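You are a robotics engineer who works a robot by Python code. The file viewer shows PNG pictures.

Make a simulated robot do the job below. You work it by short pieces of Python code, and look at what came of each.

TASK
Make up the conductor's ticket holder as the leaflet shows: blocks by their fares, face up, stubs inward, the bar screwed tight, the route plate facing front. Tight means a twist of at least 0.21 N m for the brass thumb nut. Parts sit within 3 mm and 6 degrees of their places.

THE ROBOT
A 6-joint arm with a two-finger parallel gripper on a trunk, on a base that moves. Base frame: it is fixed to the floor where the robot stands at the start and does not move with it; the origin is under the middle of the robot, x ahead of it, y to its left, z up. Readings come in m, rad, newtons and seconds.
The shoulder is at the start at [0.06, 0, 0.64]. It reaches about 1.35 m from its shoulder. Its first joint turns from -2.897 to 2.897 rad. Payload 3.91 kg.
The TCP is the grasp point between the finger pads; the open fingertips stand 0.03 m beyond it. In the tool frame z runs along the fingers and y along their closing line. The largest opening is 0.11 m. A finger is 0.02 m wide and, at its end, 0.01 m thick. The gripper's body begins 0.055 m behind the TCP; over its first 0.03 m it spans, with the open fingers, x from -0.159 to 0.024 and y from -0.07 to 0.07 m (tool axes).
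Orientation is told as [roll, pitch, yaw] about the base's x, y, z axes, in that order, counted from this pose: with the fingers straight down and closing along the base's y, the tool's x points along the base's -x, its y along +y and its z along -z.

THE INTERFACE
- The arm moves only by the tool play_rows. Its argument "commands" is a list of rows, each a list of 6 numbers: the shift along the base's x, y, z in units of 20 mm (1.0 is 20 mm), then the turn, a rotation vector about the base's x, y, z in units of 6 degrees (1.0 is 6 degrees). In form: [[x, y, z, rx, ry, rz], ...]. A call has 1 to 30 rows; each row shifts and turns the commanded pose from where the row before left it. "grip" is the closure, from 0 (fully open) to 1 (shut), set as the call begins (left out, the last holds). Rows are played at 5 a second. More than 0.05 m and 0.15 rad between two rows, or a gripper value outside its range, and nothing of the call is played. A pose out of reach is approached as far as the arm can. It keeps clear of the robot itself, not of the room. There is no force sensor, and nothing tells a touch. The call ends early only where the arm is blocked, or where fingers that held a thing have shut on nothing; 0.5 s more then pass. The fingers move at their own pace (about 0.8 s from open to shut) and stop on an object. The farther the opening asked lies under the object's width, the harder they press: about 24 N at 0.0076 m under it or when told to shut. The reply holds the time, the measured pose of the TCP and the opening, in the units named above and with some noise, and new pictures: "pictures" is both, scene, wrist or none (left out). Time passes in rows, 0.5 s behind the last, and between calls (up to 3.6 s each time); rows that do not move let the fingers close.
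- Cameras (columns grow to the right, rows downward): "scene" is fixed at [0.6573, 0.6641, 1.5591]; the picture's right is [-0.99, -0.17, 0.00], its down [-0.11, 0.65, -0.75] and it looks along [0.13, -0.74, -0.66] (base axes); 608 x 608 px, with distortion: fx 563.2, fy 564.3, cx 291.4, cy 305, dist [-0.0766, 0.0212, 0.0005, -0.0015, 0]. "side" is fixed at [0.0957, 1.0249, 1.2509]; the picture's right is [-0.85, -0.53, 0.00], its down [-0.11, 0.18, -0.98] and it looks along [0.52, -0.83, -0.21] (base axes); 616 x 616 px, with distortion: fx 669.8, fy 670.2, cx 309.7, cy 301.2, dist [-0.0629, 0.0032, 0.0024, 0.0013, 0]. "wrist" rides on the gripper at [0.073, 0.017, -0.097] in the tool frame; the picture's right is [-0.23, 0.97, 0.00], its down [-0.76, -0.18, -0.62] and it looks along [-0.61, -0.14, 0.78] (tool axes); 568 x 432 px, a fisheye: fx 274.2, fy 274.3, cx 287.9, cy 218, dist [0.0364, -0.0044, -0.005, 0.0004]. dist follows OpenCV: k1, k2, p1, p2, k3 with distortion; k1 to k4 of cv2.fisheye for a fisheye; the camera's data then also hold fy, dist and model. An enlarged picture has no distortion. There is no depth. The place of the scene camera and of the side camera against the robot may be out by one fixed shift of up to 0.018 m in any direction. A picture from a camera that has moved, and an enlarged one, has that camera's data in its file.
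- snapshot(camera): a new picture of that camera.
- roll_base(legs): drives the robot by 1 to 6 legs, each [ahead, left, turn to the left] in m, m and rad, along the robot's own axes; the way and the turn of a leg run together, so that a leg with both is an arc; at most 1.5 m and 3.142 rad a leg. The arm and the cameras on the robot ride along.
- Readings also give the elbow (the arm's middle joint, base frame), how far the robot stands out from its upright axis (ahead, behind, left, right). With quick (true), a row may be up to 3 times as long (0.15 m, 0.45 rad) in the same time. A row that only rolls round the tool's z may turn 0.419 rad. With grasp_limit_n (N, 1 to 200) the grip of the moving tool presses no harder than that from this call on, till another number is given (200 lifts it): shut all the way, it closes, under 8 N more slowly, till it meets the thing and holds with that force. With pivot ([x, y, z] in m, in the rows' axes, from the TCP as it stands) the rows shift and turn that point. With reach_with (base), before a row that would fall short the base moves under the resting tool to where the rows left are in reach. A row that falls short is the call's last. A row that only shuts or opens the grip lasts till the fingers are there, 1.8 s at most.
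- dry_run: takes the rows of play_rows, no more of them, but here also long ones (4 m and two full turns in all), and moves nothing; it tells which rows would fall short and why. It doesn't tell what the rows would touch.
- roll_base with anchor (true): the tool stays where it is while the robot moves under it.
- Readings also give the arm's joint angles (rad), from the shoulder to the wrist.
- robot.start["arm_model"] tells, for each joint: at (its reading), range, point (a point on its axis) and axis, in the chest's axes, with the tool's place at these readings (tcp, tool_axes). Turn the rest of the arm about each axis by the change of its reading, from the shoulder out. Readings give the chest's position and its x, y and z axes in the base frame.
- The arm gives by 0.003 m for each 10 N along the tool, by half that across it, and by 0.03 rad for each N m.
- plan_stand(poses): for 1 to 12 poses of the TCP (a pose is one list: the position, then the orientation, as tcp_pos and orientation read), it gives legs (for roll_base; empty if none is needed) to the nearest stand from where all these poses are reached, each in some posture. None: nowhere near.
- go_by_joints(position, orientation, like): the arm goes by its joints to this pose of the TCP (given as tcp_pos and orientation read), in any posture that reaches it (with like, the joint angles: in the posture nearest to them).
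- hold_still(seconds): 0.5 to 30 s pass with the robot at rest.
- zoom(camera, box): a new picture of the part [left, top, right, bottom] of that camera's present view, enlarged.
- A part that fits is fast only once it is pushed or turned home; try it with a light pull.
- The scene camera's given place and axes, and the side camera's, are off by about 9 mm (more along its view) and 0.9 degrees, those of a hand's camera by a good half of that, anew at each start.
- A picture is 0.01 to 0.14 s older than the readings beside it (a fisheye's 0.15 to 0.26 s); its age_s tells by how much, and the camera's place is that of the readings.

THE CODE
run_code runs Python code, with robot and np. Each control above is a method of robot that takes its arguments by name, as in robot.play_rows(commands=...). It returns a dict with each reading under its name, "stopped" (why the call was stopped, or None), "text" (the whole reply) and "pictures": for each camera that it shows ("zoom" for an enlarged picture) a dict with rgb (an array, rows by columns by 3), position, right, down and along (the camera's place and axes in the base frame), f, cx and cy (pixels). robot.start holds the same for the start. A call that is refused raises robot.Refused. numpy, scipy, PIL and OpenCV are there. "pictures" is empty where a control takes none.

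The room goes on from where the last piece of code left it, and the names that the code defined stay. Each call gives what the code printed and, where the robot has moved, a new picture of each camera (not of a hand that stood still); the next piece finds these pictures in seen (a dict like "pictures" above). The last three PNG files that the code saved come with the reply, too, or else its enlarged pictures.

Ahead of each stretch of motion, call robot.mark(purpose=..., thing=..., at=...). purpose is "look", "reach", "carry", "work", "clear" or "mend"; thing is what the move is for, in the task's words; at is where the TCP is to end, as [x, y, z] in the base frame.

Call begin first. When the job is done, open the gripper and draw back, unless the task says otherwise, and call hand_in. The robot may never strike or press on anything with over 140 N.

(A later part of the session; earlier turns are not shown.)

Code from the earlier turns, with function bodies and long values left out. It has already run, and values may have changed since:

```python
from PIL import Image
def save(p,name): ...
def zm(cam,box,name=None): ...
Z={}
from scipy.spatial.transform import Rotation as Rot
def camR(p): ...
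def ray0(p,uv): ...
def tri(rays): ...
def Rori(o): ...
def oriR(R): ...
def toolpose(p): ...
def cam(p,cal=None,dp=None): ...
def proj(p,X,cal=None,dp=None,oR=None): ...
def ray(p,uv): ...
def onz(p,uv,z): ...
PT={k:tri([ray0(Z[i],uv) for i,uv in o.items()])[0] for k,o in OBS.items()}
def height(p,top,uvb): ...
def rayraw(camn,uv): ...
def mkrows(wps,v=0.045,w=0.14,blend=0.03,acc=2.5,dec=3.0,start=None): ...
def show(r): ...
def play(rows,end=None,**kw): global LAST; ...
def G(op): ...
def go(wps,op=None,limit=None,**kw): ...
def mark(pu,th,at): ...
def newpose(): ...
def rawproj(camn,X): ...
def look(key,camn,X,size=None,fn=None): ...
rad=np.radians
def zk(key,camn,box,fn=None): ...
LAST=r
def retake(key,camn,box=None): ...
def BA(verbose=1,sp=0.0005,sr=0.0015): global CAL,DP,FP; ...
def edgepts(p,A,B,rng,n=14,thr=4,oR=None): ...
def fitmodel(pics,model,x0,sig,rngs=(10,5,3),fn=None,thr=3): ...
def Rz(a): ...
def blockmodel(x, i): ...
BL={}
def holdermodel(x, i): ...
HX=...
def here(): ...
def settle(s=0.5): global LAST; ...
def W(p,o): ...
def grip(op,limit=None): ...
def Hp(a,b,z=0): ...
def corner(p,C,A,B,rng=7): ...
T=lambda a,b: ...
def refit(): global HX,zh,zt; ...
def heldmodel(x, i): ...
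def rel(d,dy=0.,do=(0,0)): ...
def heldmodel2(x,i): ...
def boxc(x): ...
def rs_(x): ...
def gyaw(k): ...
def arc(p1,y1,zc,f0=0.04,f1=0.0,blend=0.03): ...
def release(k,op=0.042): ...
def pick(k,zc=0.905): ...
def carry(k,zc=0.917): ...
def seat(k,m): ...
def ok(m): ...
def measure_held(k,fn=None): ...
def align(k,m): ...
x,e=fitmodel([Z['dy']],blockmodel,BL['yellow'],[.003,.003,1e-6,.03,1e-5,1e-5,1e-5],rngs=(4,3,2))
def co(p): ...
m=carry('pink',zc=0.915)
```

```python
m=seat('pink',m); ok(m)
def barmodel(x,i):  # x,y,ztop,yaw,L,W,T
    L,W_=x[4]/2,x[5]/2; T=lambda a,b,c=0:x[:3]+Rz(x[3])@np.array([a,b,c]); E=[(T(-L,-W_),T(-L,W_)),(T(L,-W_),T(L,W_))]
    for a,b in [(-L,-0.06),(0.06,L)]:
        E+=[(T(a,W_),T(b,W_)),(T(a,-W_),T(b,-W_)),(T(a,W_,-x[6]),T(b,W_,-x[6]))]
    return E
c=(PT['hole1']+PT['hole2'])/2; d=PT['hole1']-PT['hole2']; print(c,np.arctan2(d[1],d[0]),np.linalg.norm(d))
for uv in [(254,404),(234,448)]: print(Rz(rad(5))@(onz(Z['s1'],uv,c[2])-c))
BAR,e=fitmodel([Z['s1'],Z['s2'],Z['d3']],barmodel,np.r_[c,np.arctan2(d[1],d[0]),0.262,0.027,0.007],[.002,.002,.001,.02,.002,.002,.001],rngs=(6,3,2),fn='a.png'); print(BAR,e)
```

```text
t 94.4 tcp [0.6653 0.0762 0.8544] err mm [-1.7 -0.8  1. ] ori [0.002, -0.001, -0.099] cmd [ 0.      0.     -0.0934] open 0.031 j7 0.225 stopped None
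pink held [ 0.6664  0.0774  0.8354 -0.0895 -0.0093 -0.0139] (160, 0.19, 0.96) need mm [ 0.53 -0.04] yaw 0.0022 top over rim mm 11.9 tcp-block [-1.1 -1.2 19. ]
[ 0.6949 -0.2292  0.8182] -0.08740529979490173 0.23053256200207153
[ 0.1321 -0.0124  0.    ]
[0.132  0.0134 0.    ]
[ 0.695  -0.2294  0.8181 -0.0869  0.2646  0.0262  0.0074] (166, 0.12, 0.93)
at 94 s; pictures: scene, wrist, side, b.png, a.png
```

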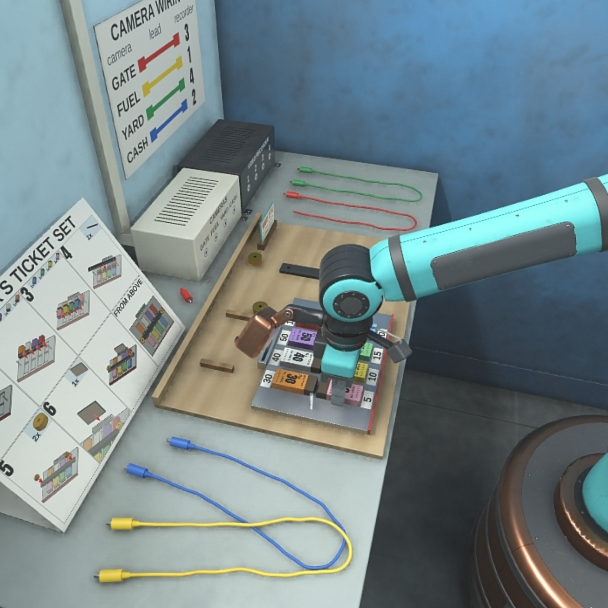

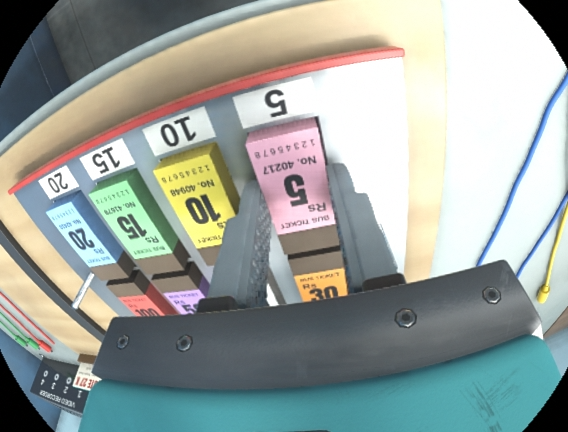

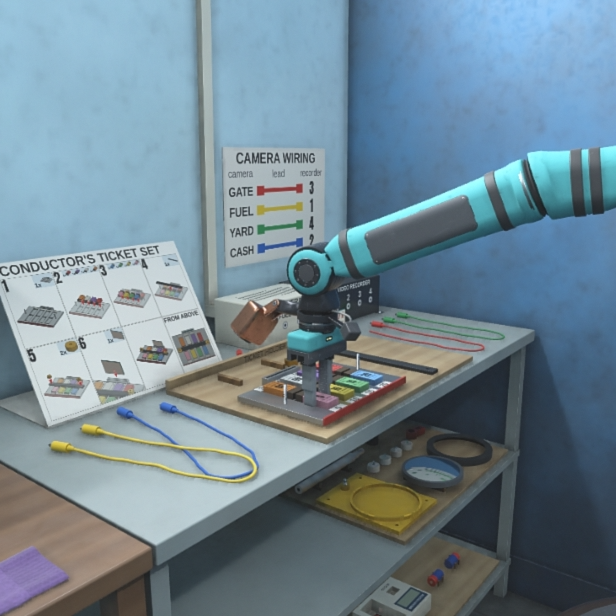

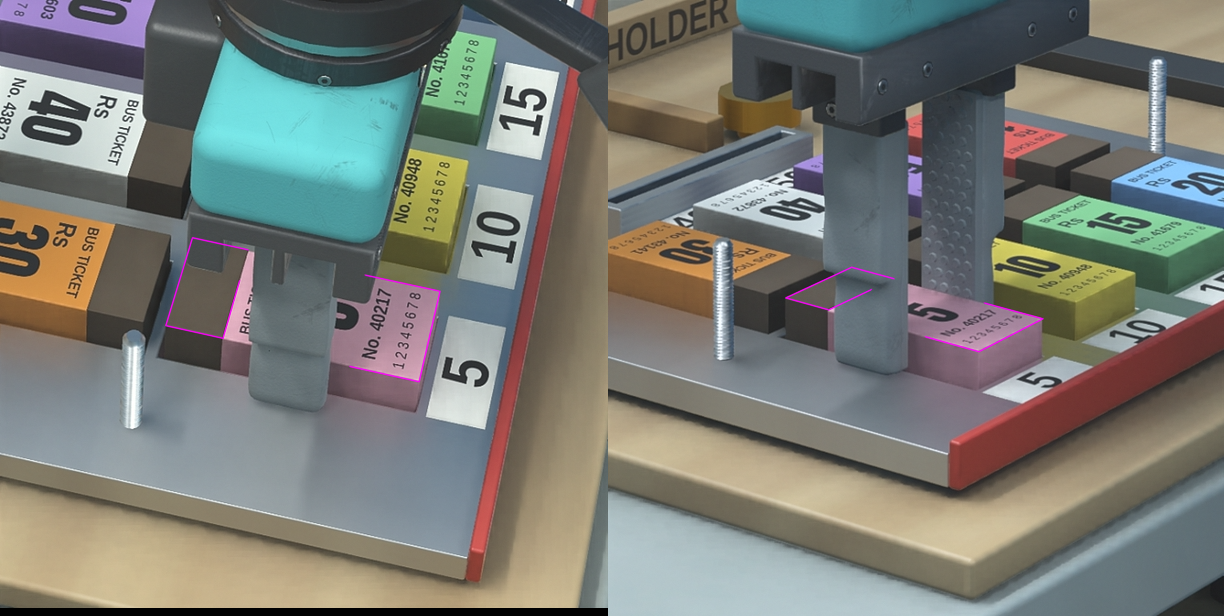

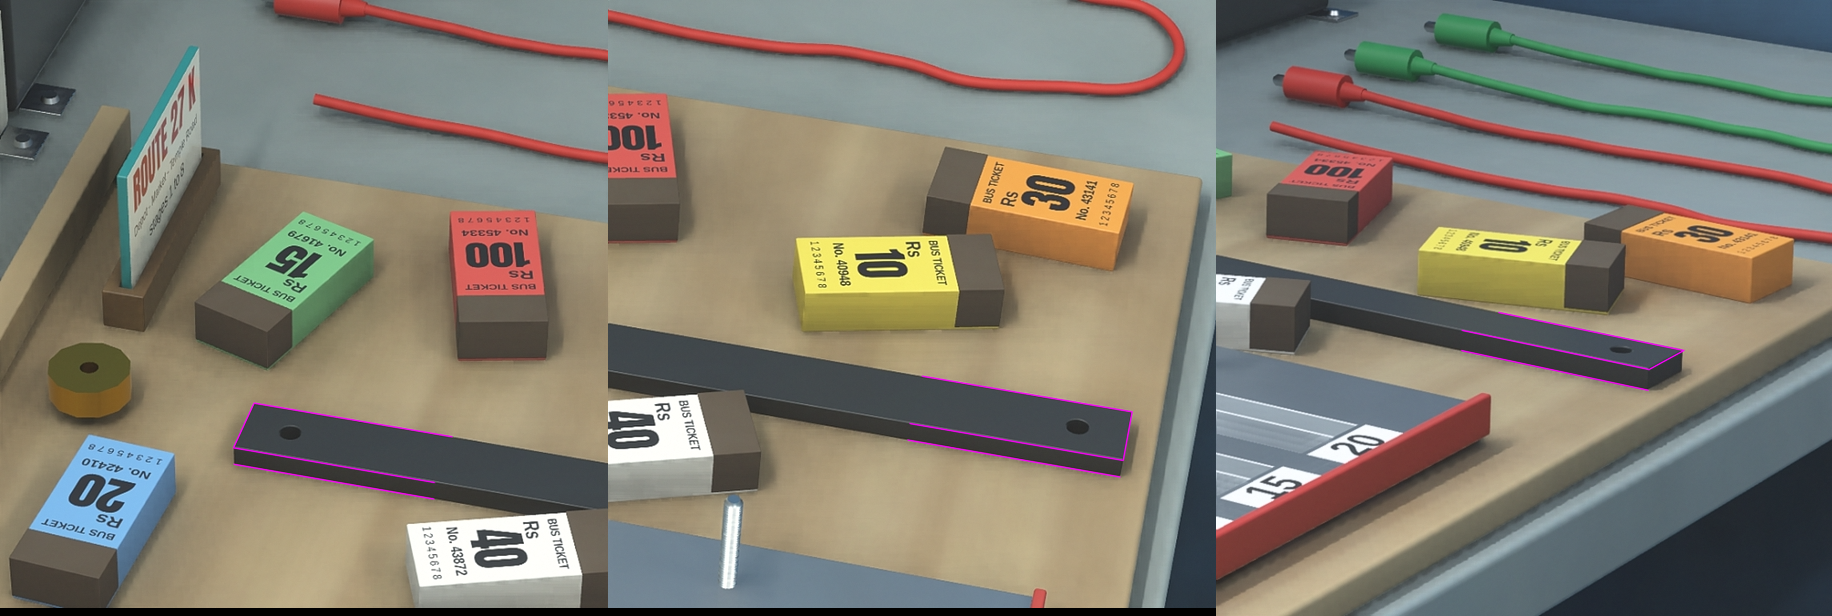

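```python
release('pink')
g=np.r_[BAR[:2],0.8413]; g+=co(g)
mark('reach','bar',g); go(arc(g,BAR[3],0.91,f0=0.0),blend=0.03); newpose()
look('sx','scene',BAR[:3],fn='a.png'); look('dx','side',BAR[:3],fn='b.png'); zk('wx','wrist',[205,95,405,295],'c.png');
```

```text
t 95.0 tcp [0.6654 0.0764 0.8543] err mm [-1.6 -0.6  0.9] ori [0.002, 0.001, -0.099] cmd [ 0.      0.     -0.0934] open 0.0421 j7 0.227 stopped None
t 98.5 tcp [ 0.6948 -0.2291  0.8423] err mm [-1.   0.2  1. ] ori [-0.002, 0.0, -0.091] cmd [ 0.      0.     -0.0869] open 0.0421 j7 -0.257 stopped None
at 99 s; pictures: scene, wrist, side, a.png, b.png, c.png
```

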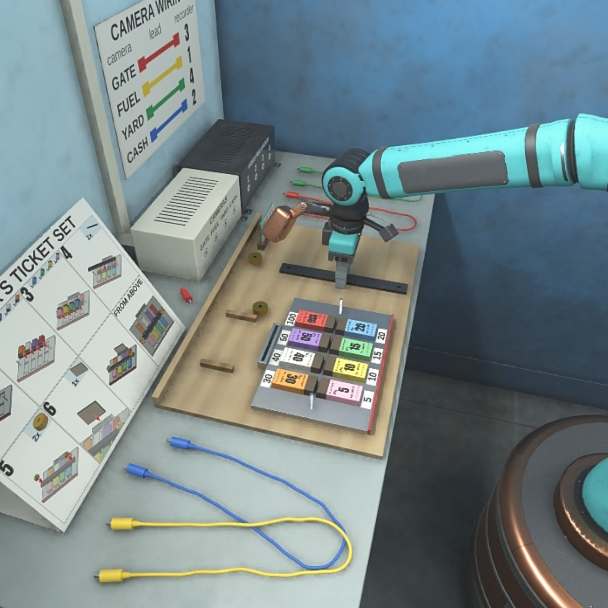

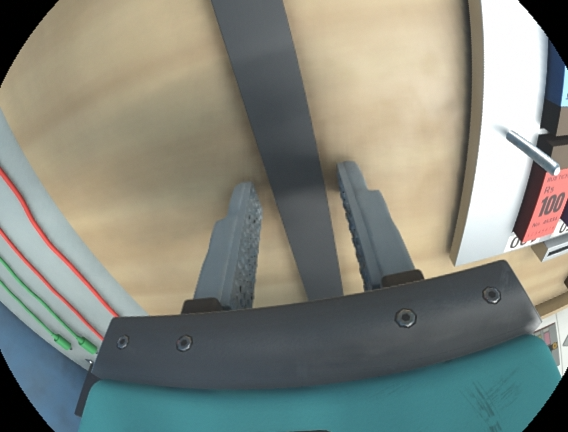

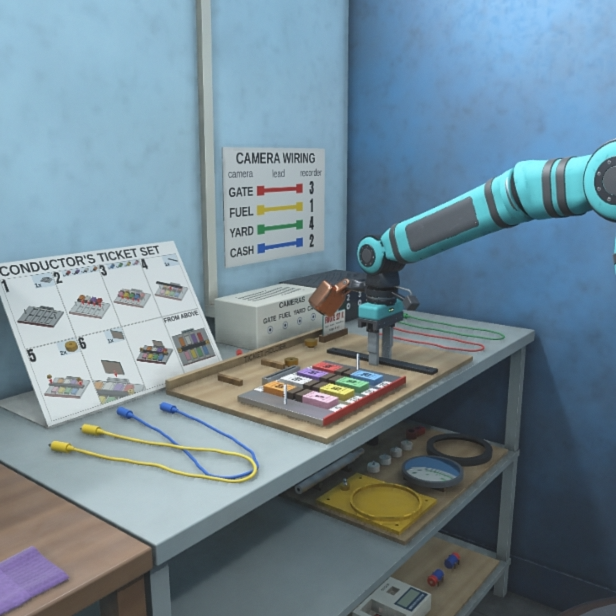

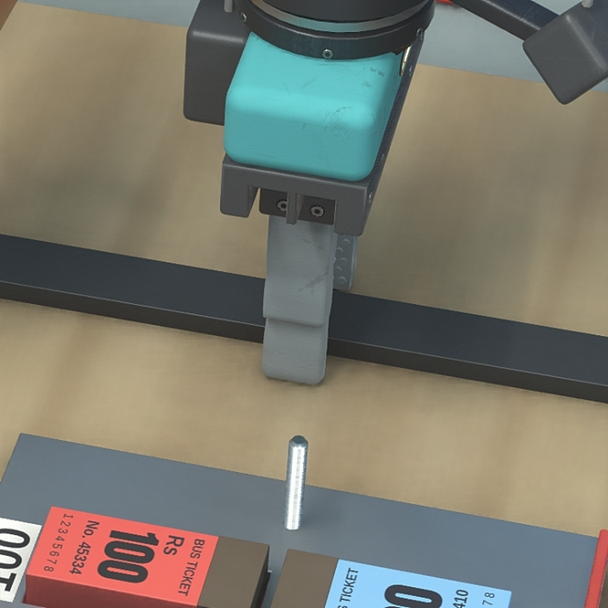

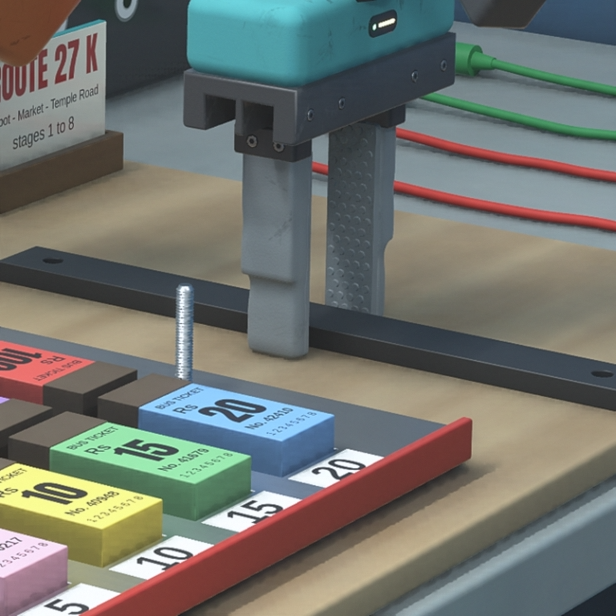

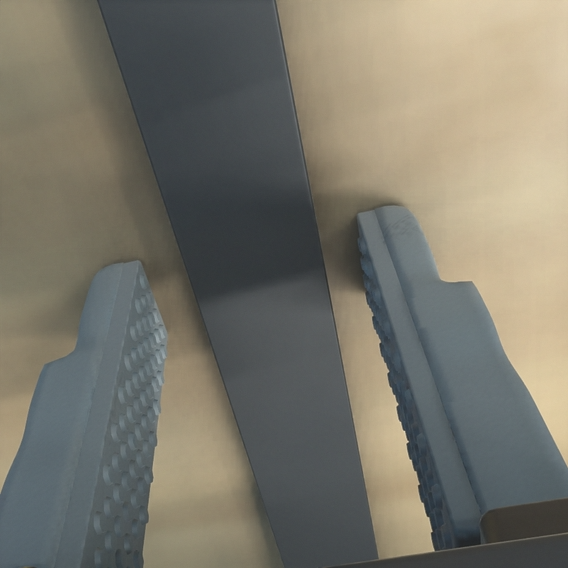

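```python
look('sSL','scene',PT['studL_top']); look('dSL','side',PT['studL_top']); look('sSR','scene',PT['studR_top']); look('dSR','side',PT['studR_top'])
look('sN','scene',(PT['nutA']+PT['nutB'])/2); look('dN','side',(PT['nutA']+PT['nutB'])/2)
r=grip(0.0); assert 0.023<r['opening']<0.028
h=np.r_[HX[:2],0.8975]; h+=co(h)
mark('carry','bar',h-[0,0,0.032]); go(arc(h,HX[3]+np.pi/2,0.922,f0=0.0),blend=0.025,v=0.035,w=0.12,acc=3,dec=3.5); settle()
bc=np.r_[HX[:2],0.875]; u=Rz(HX[3])@[0,1,0]
look('sb1','scene',bc+0.085*u,fn='a.png'); look('db1','side',bc+0.085*u,fn='b.png'); look('db2','side',bc-0.085*u,fn='c.png'); look('sb2','scene',bc-0.085*u);
```

```text
t 99.4 tcp [ 0.695  -0.2279  0.8439] err mm [-0.8  1.4  2.6] ori [0.0, -0.001, -0.088] cmd [ 0.      0.     -0.0869] open 0.0251 j7 -0.255 stopped None
t 104.1 tcp [0.6982 0.0003 0.8988] err mm [-0.8  2.1  1.3] ori [0.003, 0.005, 1.478] cmd [0.     0.     1.4835] open 0.0251 j7 -1.475 stopped None
at [ 0.6962 -0.0013  0.9001] [0.0045 0.006  1.4778] open 0.0251 off mm [ 2.8 -0.5 -2.6] [-0.0045 -0.006   0.0057] read-cam [2.4 1.4 0.2]
at 105 s; pictures: scene, wrist, side, a.png, b.png, c.png
```

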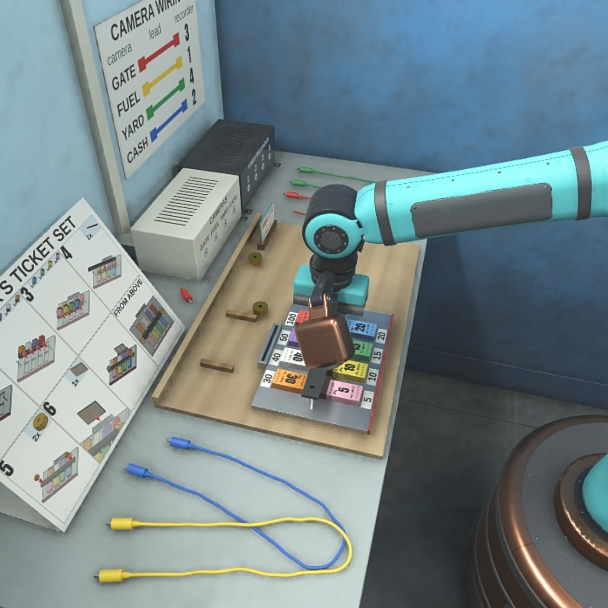

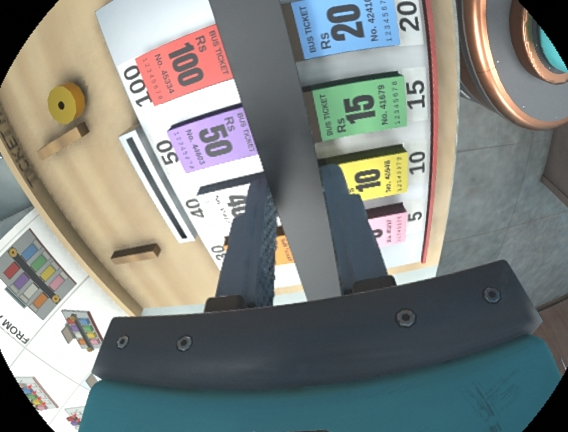

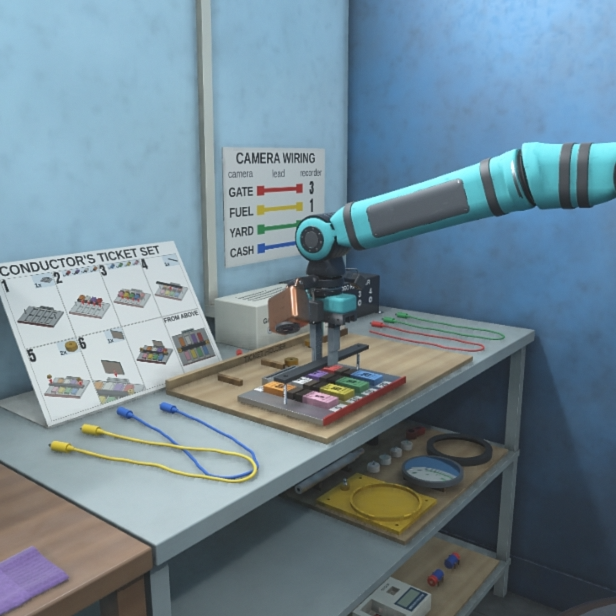

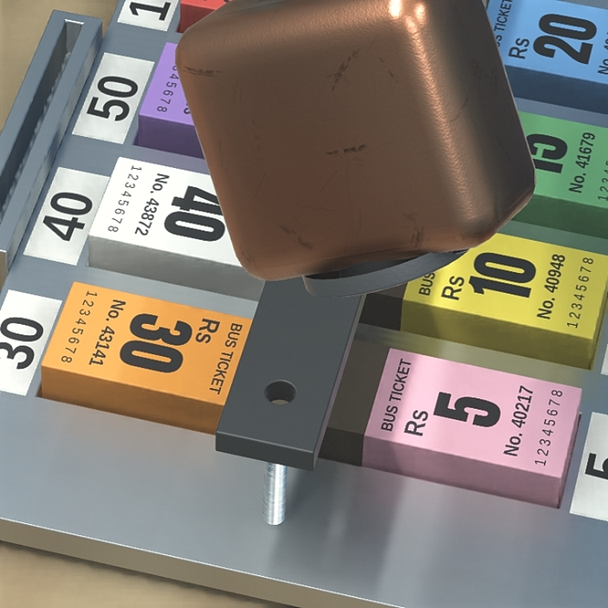

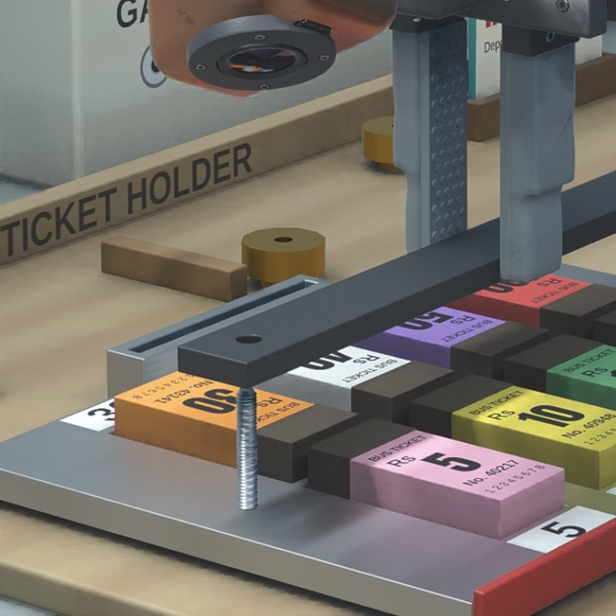

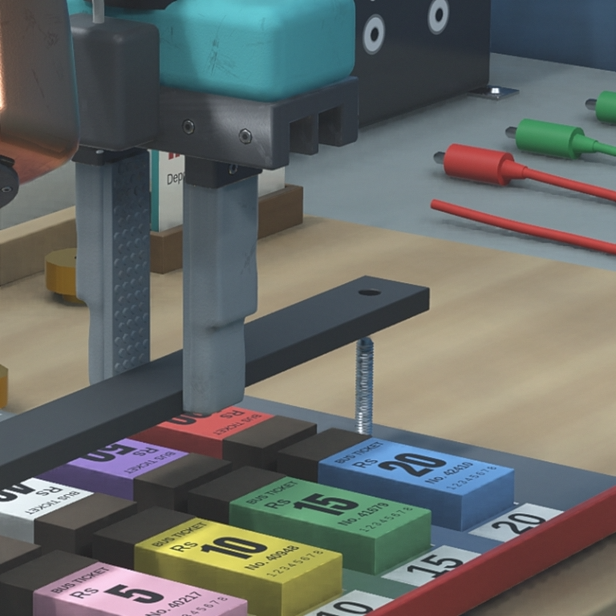

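```python
def studfit(keys,c0,z0=0.838,z1=0.856,fn=None):
    pics=[Z[k] for k in keys]; os_=[cam(p)[0] for p in pics]
    def md(x,i):
        d=x[:2]-os_[i][:2]; n=np.array([-d[1],d[0]])/np.linalg.norm(d)
        return [(np.r_[x[:2]+s*x[2]*n,z0],np.r_[x[:2]+s*x[2]*n,z1]) for s in (1,-1)]
    return fitmodel(pics,md,np.r_[c0[:2],0.003],[.002,.002,.0003],rngs=(3,2),fn=fn)
SL,e=studfit(['sSL','dSL','s6','d4'],PT['studL_top'],0.828); print(SL,e,Hp(0,0.115),PT['studL_top'],PT['studL_base'])
SR,e=studfit(['sSR','dSR','s7','d5'],PT['studR_top'],0.834); print(SR,e,Hp(0,-0.115),PT['studR_top'],PT['studR_base'])
def barheld(x,i):  # x,y,ztop,yaw,pitch,roll ; +x of the bar is the left (near) end
    L,W_,H=0.1322,0.0131,0.0072; R=Rz(x[3])@Rot.from_euler('yx',x[4:6]).as_matrix(); T=lambda a,b,c=0:x[:3]+R@np.array([a,b,c])
    if i==0: return [(T(L,-W_),T(L,W_)),(T(L,-W_,-H),T(L,W_,-H)),(T(0.085,W_),T(L,W_)),(T(0.085,-W_),T(L,-W_))]
    if i==1: return [(T(L,-W_),T(L,W_)),(T(L,-W_,-H),T(L,W_,-H)),(T(0.02,W_),T(L,W_)),(T(0.02,-W_),T(L,-W_)),(T(0.02,W_,-H),T(L,W_,-H)),(T(L,-W_),T(L,-W_,-H))]
    if i==2: return [(T(-L,-W_),T(-L,W_)),(T(-0.03,W_),T(-L,W_)),(T(-0.07,-W_),T(-L,-W_)),(T(-0.03,W_,-H),T(-L,W_,-H)),(T(-L,W_),T(-L,W_,-H))]
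def measure_bar(fn='a.png',x0=None):
    t=np.array(LAST['tcp_pos']); bc=np.r_[HX[:2],t[2]-0.025]
    look('sb1','scene',bc+0.085*u); look('db1','side',bc+0.085*u); look('db2','side',bc-0.085*u); pics=[Z['sb1'],Z['db1'],Z['db2']]; S=[]
    for d0 in [(0,0,0),(0.001,0,-0.001),(-0.001,0,-0.001),(-0.001,-0.001,0.001),(0,-0.001,0.001)]:
        x,e=fitmodel(pics,barheld,np.r_[t-[0,0,0.025]+d0,LAST['orientation'][2],0,0],[.003,.003,.003,.01,.01,.003],rngs=(7,4,2)); S.append((-e[0]*e[2],x))
    x=min(S,key=lambda a:a[0])[1]; x,e=fitmodel(pics,barheld,x,[.003,.003,.003,.01,.01,.003],rngs=(2,),fn=fn)
    R=Rz(x[3])@Rot.from_euler('yx',x[4:6]).as_matrix(); hl,hr=x[:3]+R@[0.1152,0,0],x[:3]+R@[-0.1152,0,0]
    dl,dr=SL[:2]-hl[:2],SR[:2]-hr[:2]; dd=SL[:2]-SR[:2]
    print('bar',x,e,'holes',hl,hr,'need L',np.round(dl*1000,2),'R',np.round(dr*1000,2),'yaw',np.arctan2(dd[1],dd[0])-x[3])
    print([proj(Z['sb1'],hl),proj(Z['db1'],hl),proj(Z['db2'],hr)])
    return x,(dl+dr)/2,np.arctan2(dd[1],dd[0])-x[3]
mb=measure_bar()
print(proj(Z['db1'],np.r_[SL[:2],0.85]),proj(Z['db2'],np.r_[SR[:2],0.85]),proj(Z['sb1'],np.r_[SL[:2],0.83]))
```

```text
[0.7089 0.1129 0.0025] (104, 0.47, 0.93) [0.7083 0.1139 0.8235] [0.7084 0.114  0.8593] [0.708  0.1151 0.8235]
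[ 0.6883 -0.1168  0.0024] (88, 0.12, 0.94) [ 0.6882 -0.1152  0.8235] [ 0.688  -0.1154  0.8593] [ 0.6876 -0.1148  0.8235]
bar [ 0.6977 -0.0015  0.8746  1.4811  0.0055  0.0099] (209, 0.28, 0.92) holes [0.7081 0.1132 0.874 ] [ 0.6874 -0.1163  0.8752] need L [ 0.89 -0.29] R [ 0.92 -0.52] yaw 0.0002815429539904102
[array([280.1554, 392.6528]), array([249.2978, 339.9141]), array([368.6061, 292.4071])]
[247.8151 417.9635] [365.6326 364.2221] [272.6315 496.315 ]
at 105 s; pictures: a.png
```

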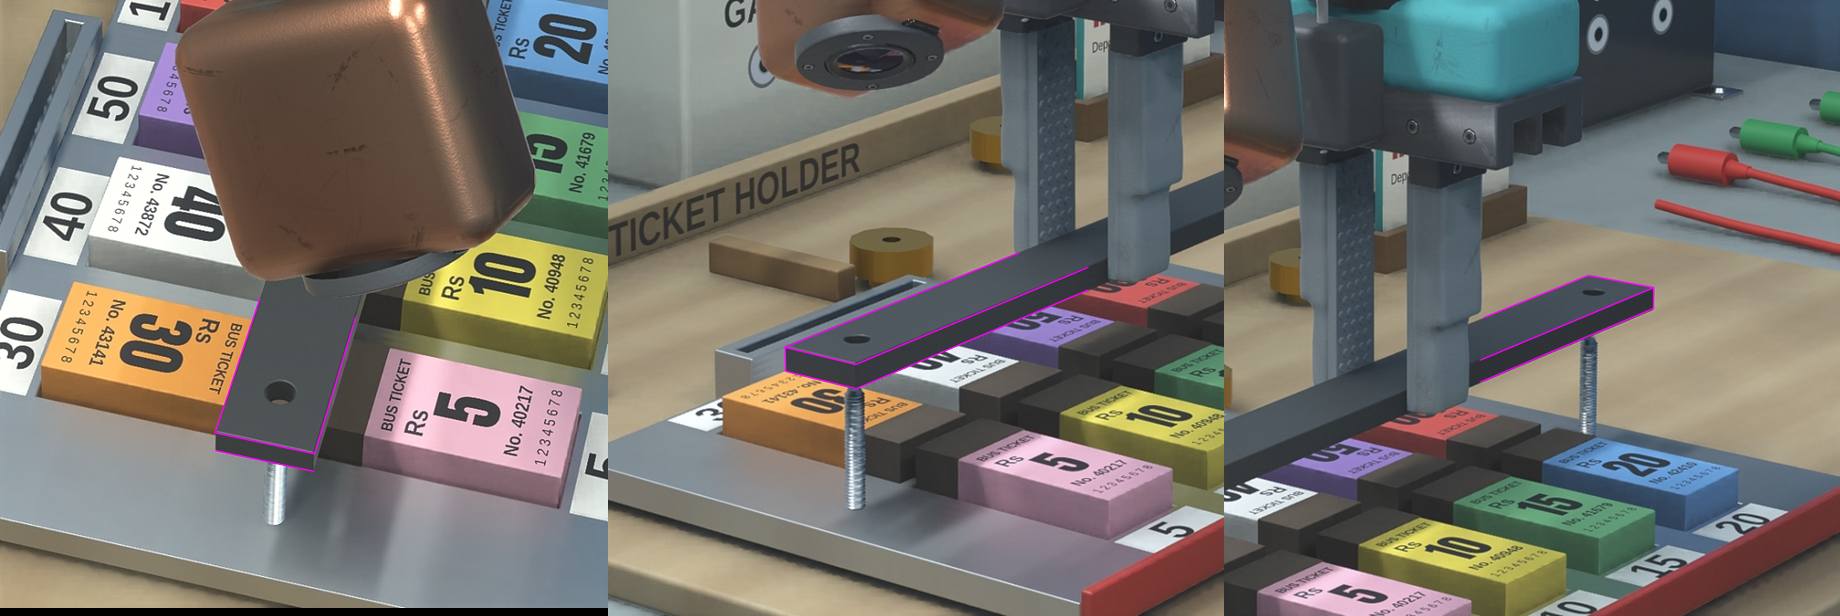

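```python
SL=(Hp(0,0.115)+PT['studL_top'])/2; SR=(Hp(0,-0.115)+PT['studR_top'])/2
go([rel([0.0005,0.0008,-0.0055],0.002)],v=0.008); settle(); mb=measure_bar()
```

```text
t 105.7 tcp [ 0.6972 -0.0002  0.8935] err mm [-2.3  0.8  1.5] ori [0.003, 0.005, 1.478] cmd [0.     0.     1.4855] open 0.0251 j7 -1.475 stopped None
at [ 0.6973 -0.0018  0.8939] [0.0028 0.004  1.4788] open 0.0251 off mm [ 2.3  0.8 -1.9] [-0.0028 -0.004   0.0067] read-cam [ 0.   1.6 -0.6]
bar [ 0.6984 -0.0008  0.8689  1.481   0.0055  0.0096] (210, 0.29, 0.92) holes [0.7087 0.1139 0.8682] [ 0.688  -0.1155  0.8695] need L [-0.36  0.05] R [0.05 0.25] yaw 0.0017449877665327573
[array([276.7437, 390.6427]), array([246.1965, 341.244 ]), array([365.6597, 291.2774])]
at 106 s; pictures: scene, wrist, side, a.png
```

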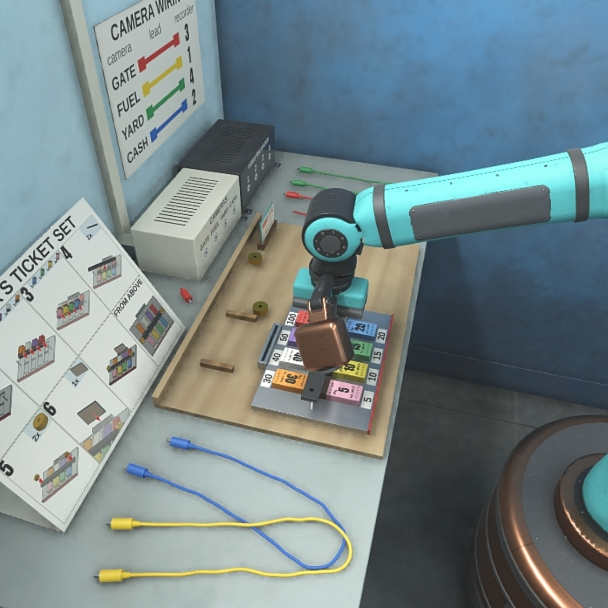

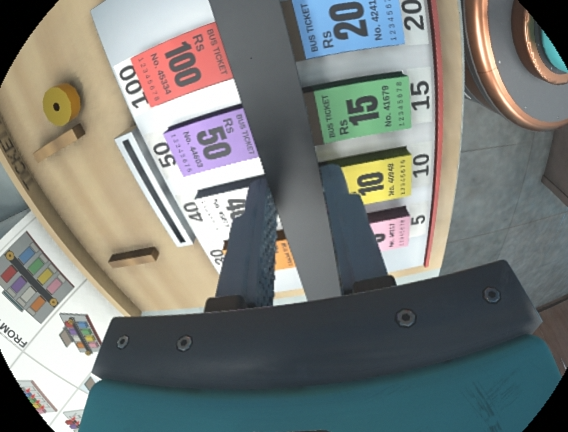

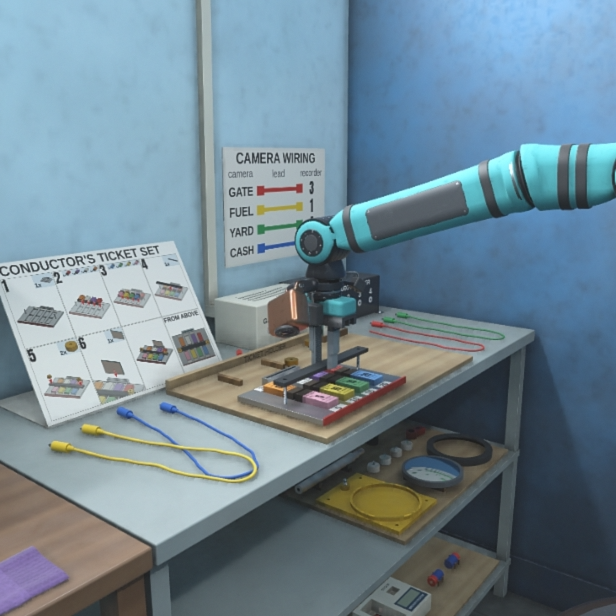

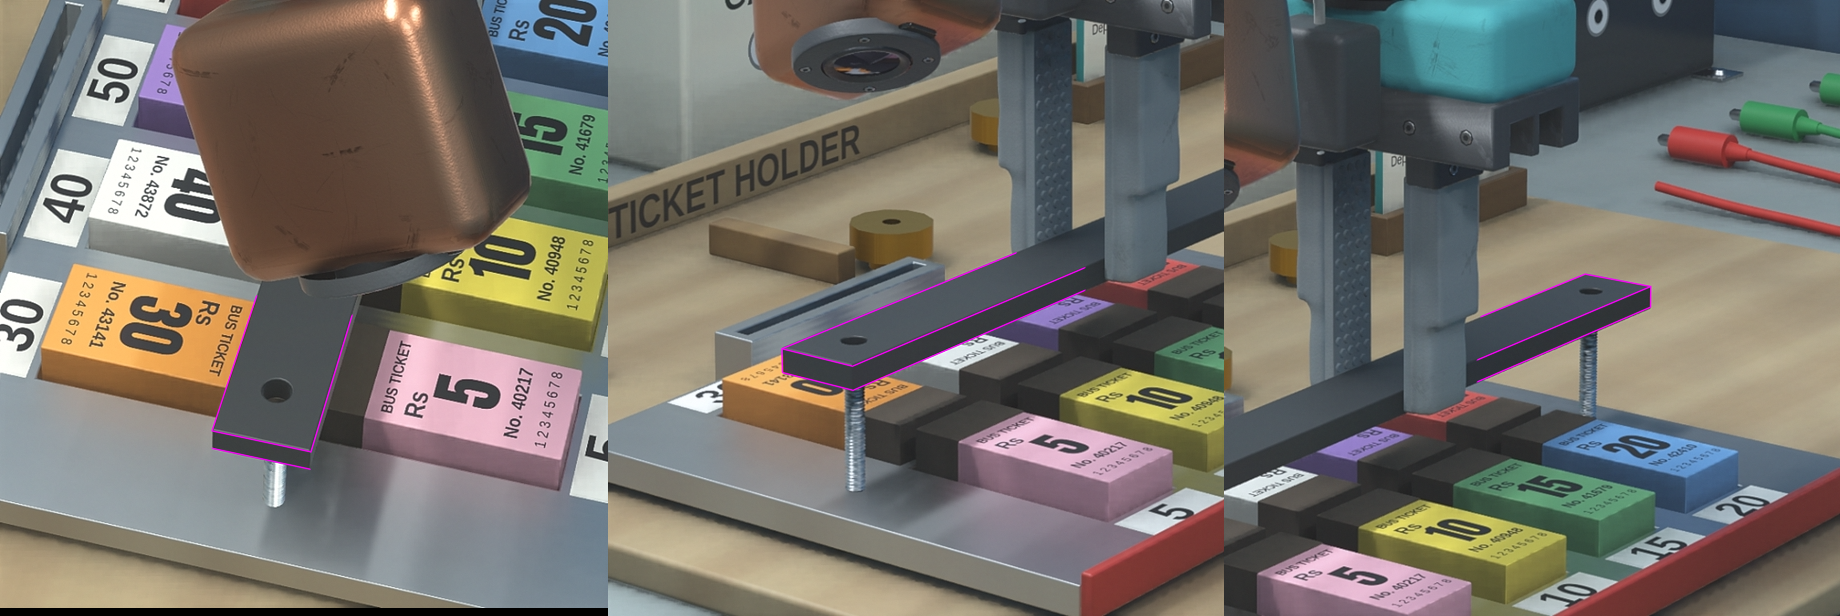

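```python
go([rel([-0.0001,0.0001,-0.008],0.001)],v=0.004); newpose(); mb=measure_bar('b.png')
assert abs(mb[0][2]-0.861)<0.0015 and abs(mb[0][4])<0.012
go([rel([mb[1][0]*0.5,mb[1][1]*0.5,0.8418-mb[0][2]])],v=0.006); newpose(); mb=measure_bar()
```

```text
t 107.4 tcp [0.6978 0.0006 0.8854] err mm [-1.6  1.5  1.4] ori [-0.001, 0.001, 1.485] cmd [0.     0.     1.4865] open 0.0251 j7 -1.484 stopped None
bar [ 0.6979 -0.0004  0.8617  1.4893  0.0033  0.0031] (210, 0.28, 0.91) holes [0.7073 0.1144 0.8613] [ 0.6885 -0.1152  0.862 ] need L [ 1.06 -0.43] R [-0.42 -0.06] yaw -0.006498130013903314
[array([286.9982, 391.8611]), array([249.4699, 335.6493]), array([363.5955, 288.6065])]
t 108.8 tcp [0.6977 0.0012 0.8684] err mm [-1.9  2.3  4.3] ori [-0.002, 0.001, 1.487] cmd [0.     0.     1.4865] open 0.0251 j7 -1.487 stopped None
bar [ 0.698  -0.0003  0.8431  1.4901  0.0004  0.0016] (208, 0.26, 0.87) holes [0.7073 0.1146 0.843 ] [ 0.6887 -0.1151  0.8431] need L [ 1.05 -0.59] R [-0.61 -0.2 ] yaw -0.007308805423294373
[array([284.7175, 394.2396]), array([249.7641, 341.761 ]), array([361.9674, 289.4653])]
at 109 s; pictures: scene, wrist, side, b.png, a.png
```

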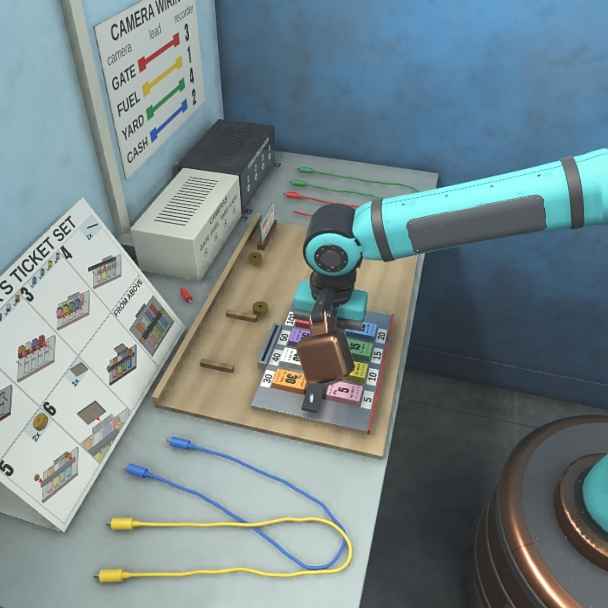

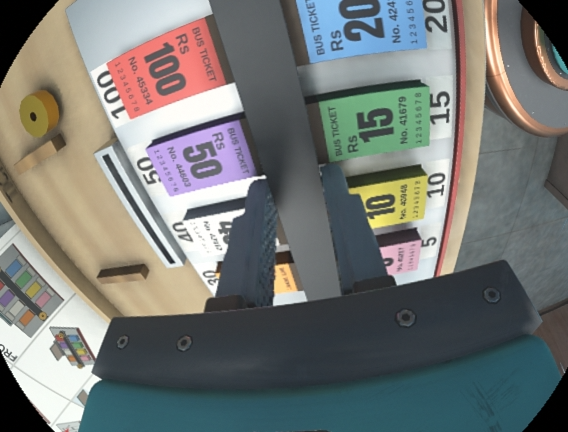

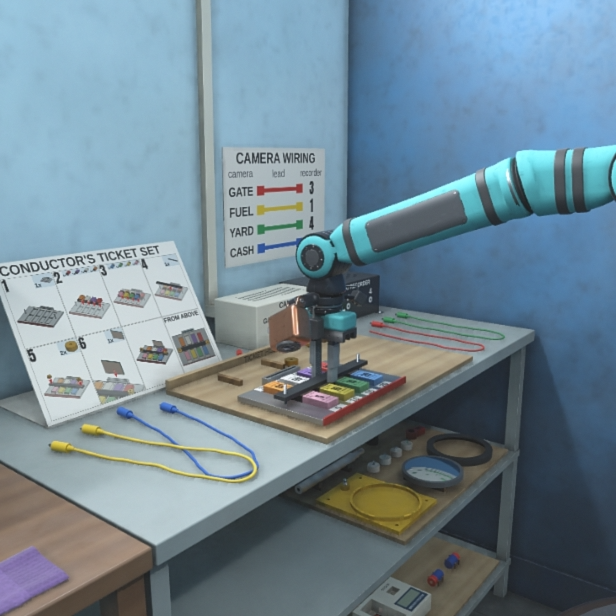

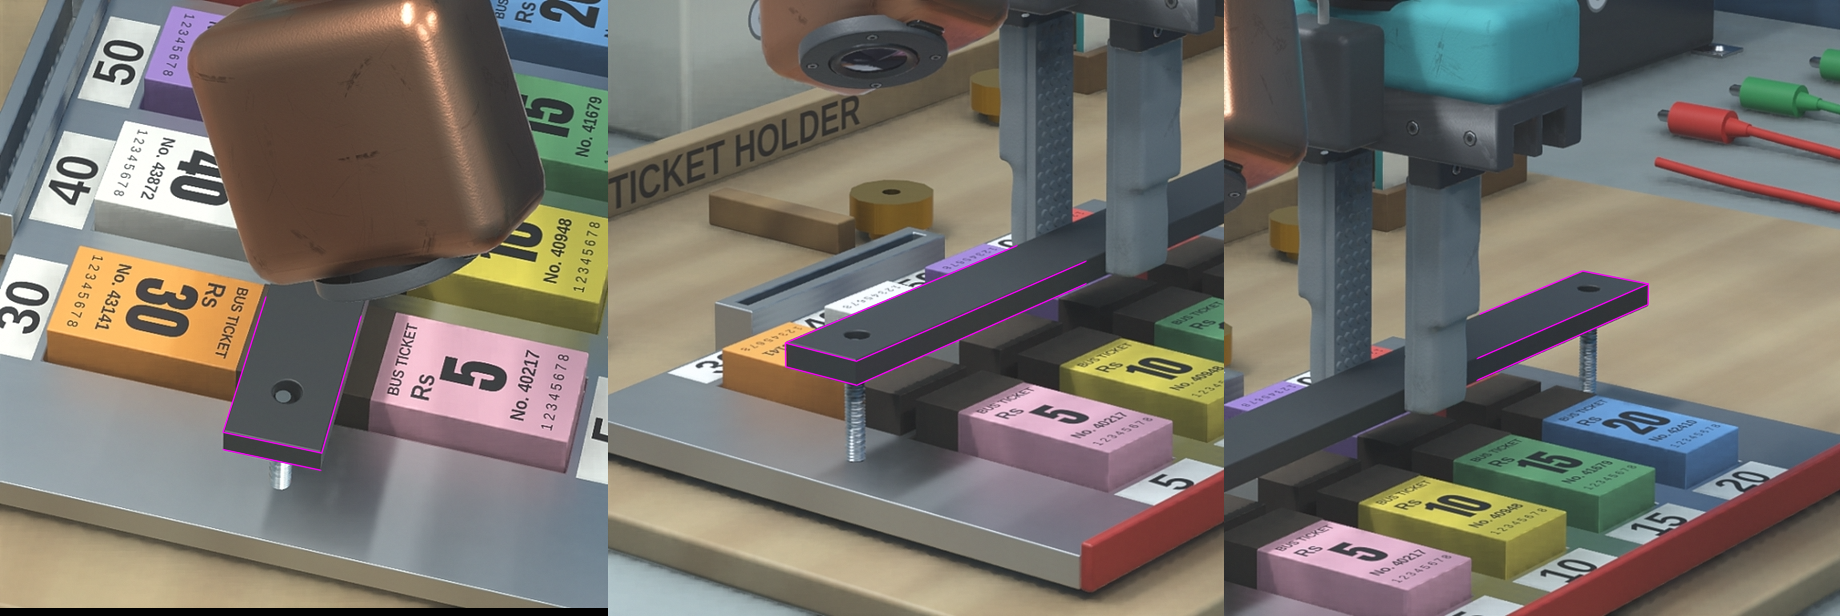

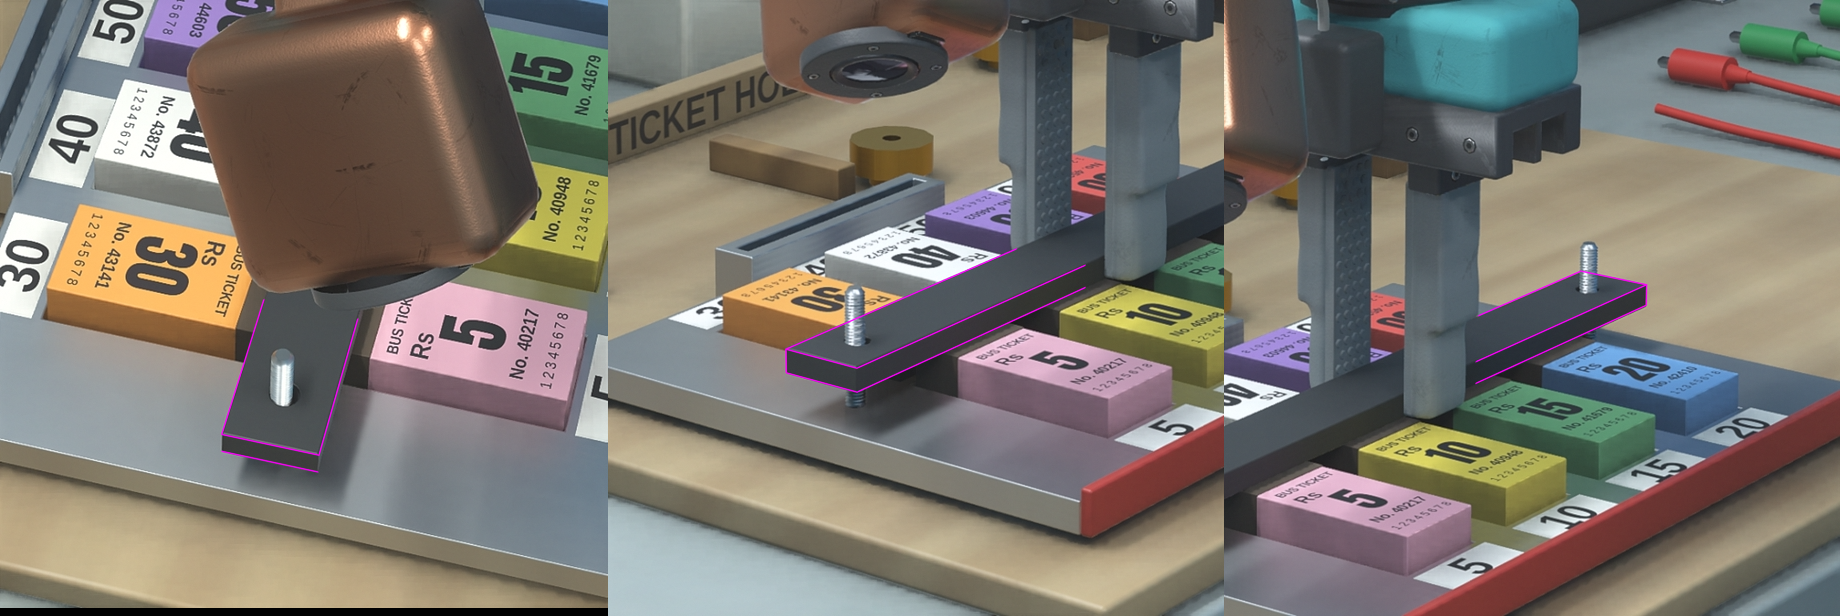

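```python
def nutmodel(x,i):
    V=[x[:3]+x[4]*np.array([np.cos(x[3]+np.pi/12+k*np.pi/6),np.sin(x[3]+np.pi/12+k*np.pi/6),0]) for k in range(13)]
    return [(V[k],V[k+1]) for k in range(12)]
NUT={}
for k,keys in [('nutA',['s1','w1b','sN']),('nutB',['s5','w2a','sN'])]:
    S=[]
    for a in np.arange(0,30,5):
        x,e=fitmodel([Z[i] for i in keys],nutmodel,np.r_[PT[k],rad(a),0.0145],[.001,.001,.0005,.2,.001],rngs=(4,3,2)); S.append((e[1],x,e))
    S.sort(key=lambda a:a[0]); NUT[k]=S[0][1]; print(k,S[0][1:],[round(np.degrees(s[1][3])%30,1) for s in S])
def crop(p,X,half,scale=6):
    c=proj(p,X).astype(int); im=Image.fromarray(np.asarray(p['rgb'],np.uint8)).crop((c[0]-half,c[1]-half,c[0]+half,c[1]+half)); return np.asarray(im.resize((half*2*scale,half*2*scale),Image.BICUBIC))
Image.fromarray(np.hstack([crop(Z['s5'],PT['nutB'],70,4),crop(Z['dN'],PT['nutA'],70,4),crop(Z['dSL'],PT['studL_top']-[0,0,0.015],70,4)])).save('a.png')
for uv in [(101,208),(93,225),(0,189)]: print(onz(Z['s5'],uv,0.821))
print(tri([ray(Z['s3'],(410,357)),ray(Z['d1'],(376,265))]))
```

```text
nutA (array([ 0.885 , -0.2531,  0.8263,  0.1714,  0.015 ]), (504, 0.18, 1.0)) [np.float64(9.8), np.float64(10.0), np.float64(10.2), np.float64(10.9), np.float64(9.1), np.float64(26.8)]
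nutB (array([ 0.8404, -0.1037,  0.8259, -0.0356,  0.0151]), (478, 0.15, 0.97)) [np.float64(28.0), np.float64(28.1), np.float64(27.9), np.float64(27.6), np.float64(29.3), np.float64(24.3)]
[ 0.8423 -0.0841  0.821 ]
[ 0.843 -0.076  0.821]
[ 0.876  -0.0869  0.821 ]
(array([0.8534, 0.047 , 0.822 ]), [np.float64(0.11100445034449538), np.float64(0.11100445034468909)])
at 109 s; pictures: a.png
```

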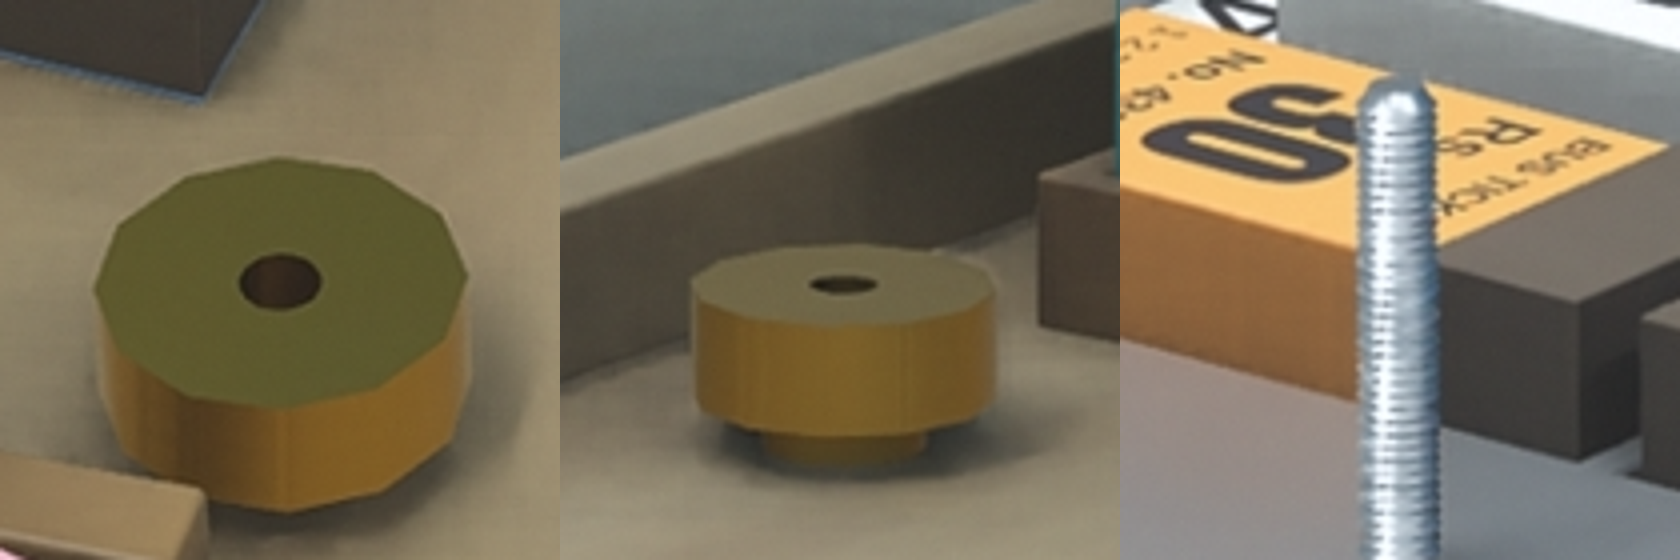

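```python
release('bar',0.040)
g=np.r_[NUT['nutB'][:2],0.8428]; g+=co(g); yw=NUT['nutB'][3]+np.pi/2
mark('reach','brass thumb nut',g); go(arc(g,yw,0.90,f0=0.0),blend=0.025); settle()
zk('wx','wrist',[235,125,355,245],'a.png')
def nut_in_tool(fn=None,z0=0.018):
    p=zk('wx','wrist',[235,125,355,245]); t,R=toolpose(p)
    def md(x,i):
        Q=Rot.from_euler('xy',x[5:7]).as_matrix()
        V=[t+R@(x[:3]+Q@(x[4]*np.array([np.cos(x[3]+np.pi/12+k*np.pi/6),np.sin(x[3]+np.pi/12+k*np.pi/6),0]))) for k in range(13)]
        C=[t+R@(x[:3]+Q@(x[7]*np.array([np.cos(k*np.pi/6),np.sin(k*np.pi/6),0]))) for k in range(13)]
        return [(V[k],V[k+1]) for k in range(12)]+[(C[k],C[k+1]) for k in range(0,12,2)]
    S=[]
    for dx,dz,a in [(0,0,0),(0.0015,0,0),(-0.0015,0,0),(0,0.002,0),(0,-0.002,0),(0,0,0.26)]:
        x,e=fitmodel([p],md,np.r_[dx,0,z0+dz,a,0.015,0,0,0.0033],[.002,.002,.003,.2,1e-5,.001,.001,.0002],rngs=(12,6,3)); S.append((-e[0]*e[2],x))
    x=min(S,key=lambda a:a[0])[1]; x,e=fitmodel([p],md,x,[.002,.002,.003,.2,1e-5,.02,.02,.0002],rngs=(3,2),fn=fn)
    print('nut in tool mm',np.round(x[:3]*1000,2),'ang',np.degrees(x[3]).round(1),'tilt',x[5:7],'hole r',round(x[7]*1000,2),e); return x
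nt=nut_in_tool('a.png')
```

```text
t 109.4 tcp [ 0.6983 -0.0006  0.8662] err mm [-1.3  0.5  2.1] ori [0.0, 0.001, 1.487] cmd [0.     0.     1.4865] open 0.0398 j7 -1.487 stopped None
t 111.6 tcp [ 0.8402 -0.1035  0.8442] err mm [-1.   0.8  1.4] ori [0.001, 0.004, 1.53] cmd [0.     0.     1.5352] open 0.0401 j7 -1.66 stopped None
at [ 0.839  -0.1032  0.844 ] [-0.0005  0.0036  1.5308] open 0.0401 off mm [ 2.1 -1.1 -1.2] [ 0.0005 -0.0036  0.0043] read-cam [ 1.4 -0.2 -0. ]
nut in tool mm [-0.07  0.06 16.11] ang -0.5 tilt [ 0.0013 -0.0013] hole r 3.39 (252, 0.06, 1.0)
at 112 s; pictures: scene, wrist, side, a.png
```

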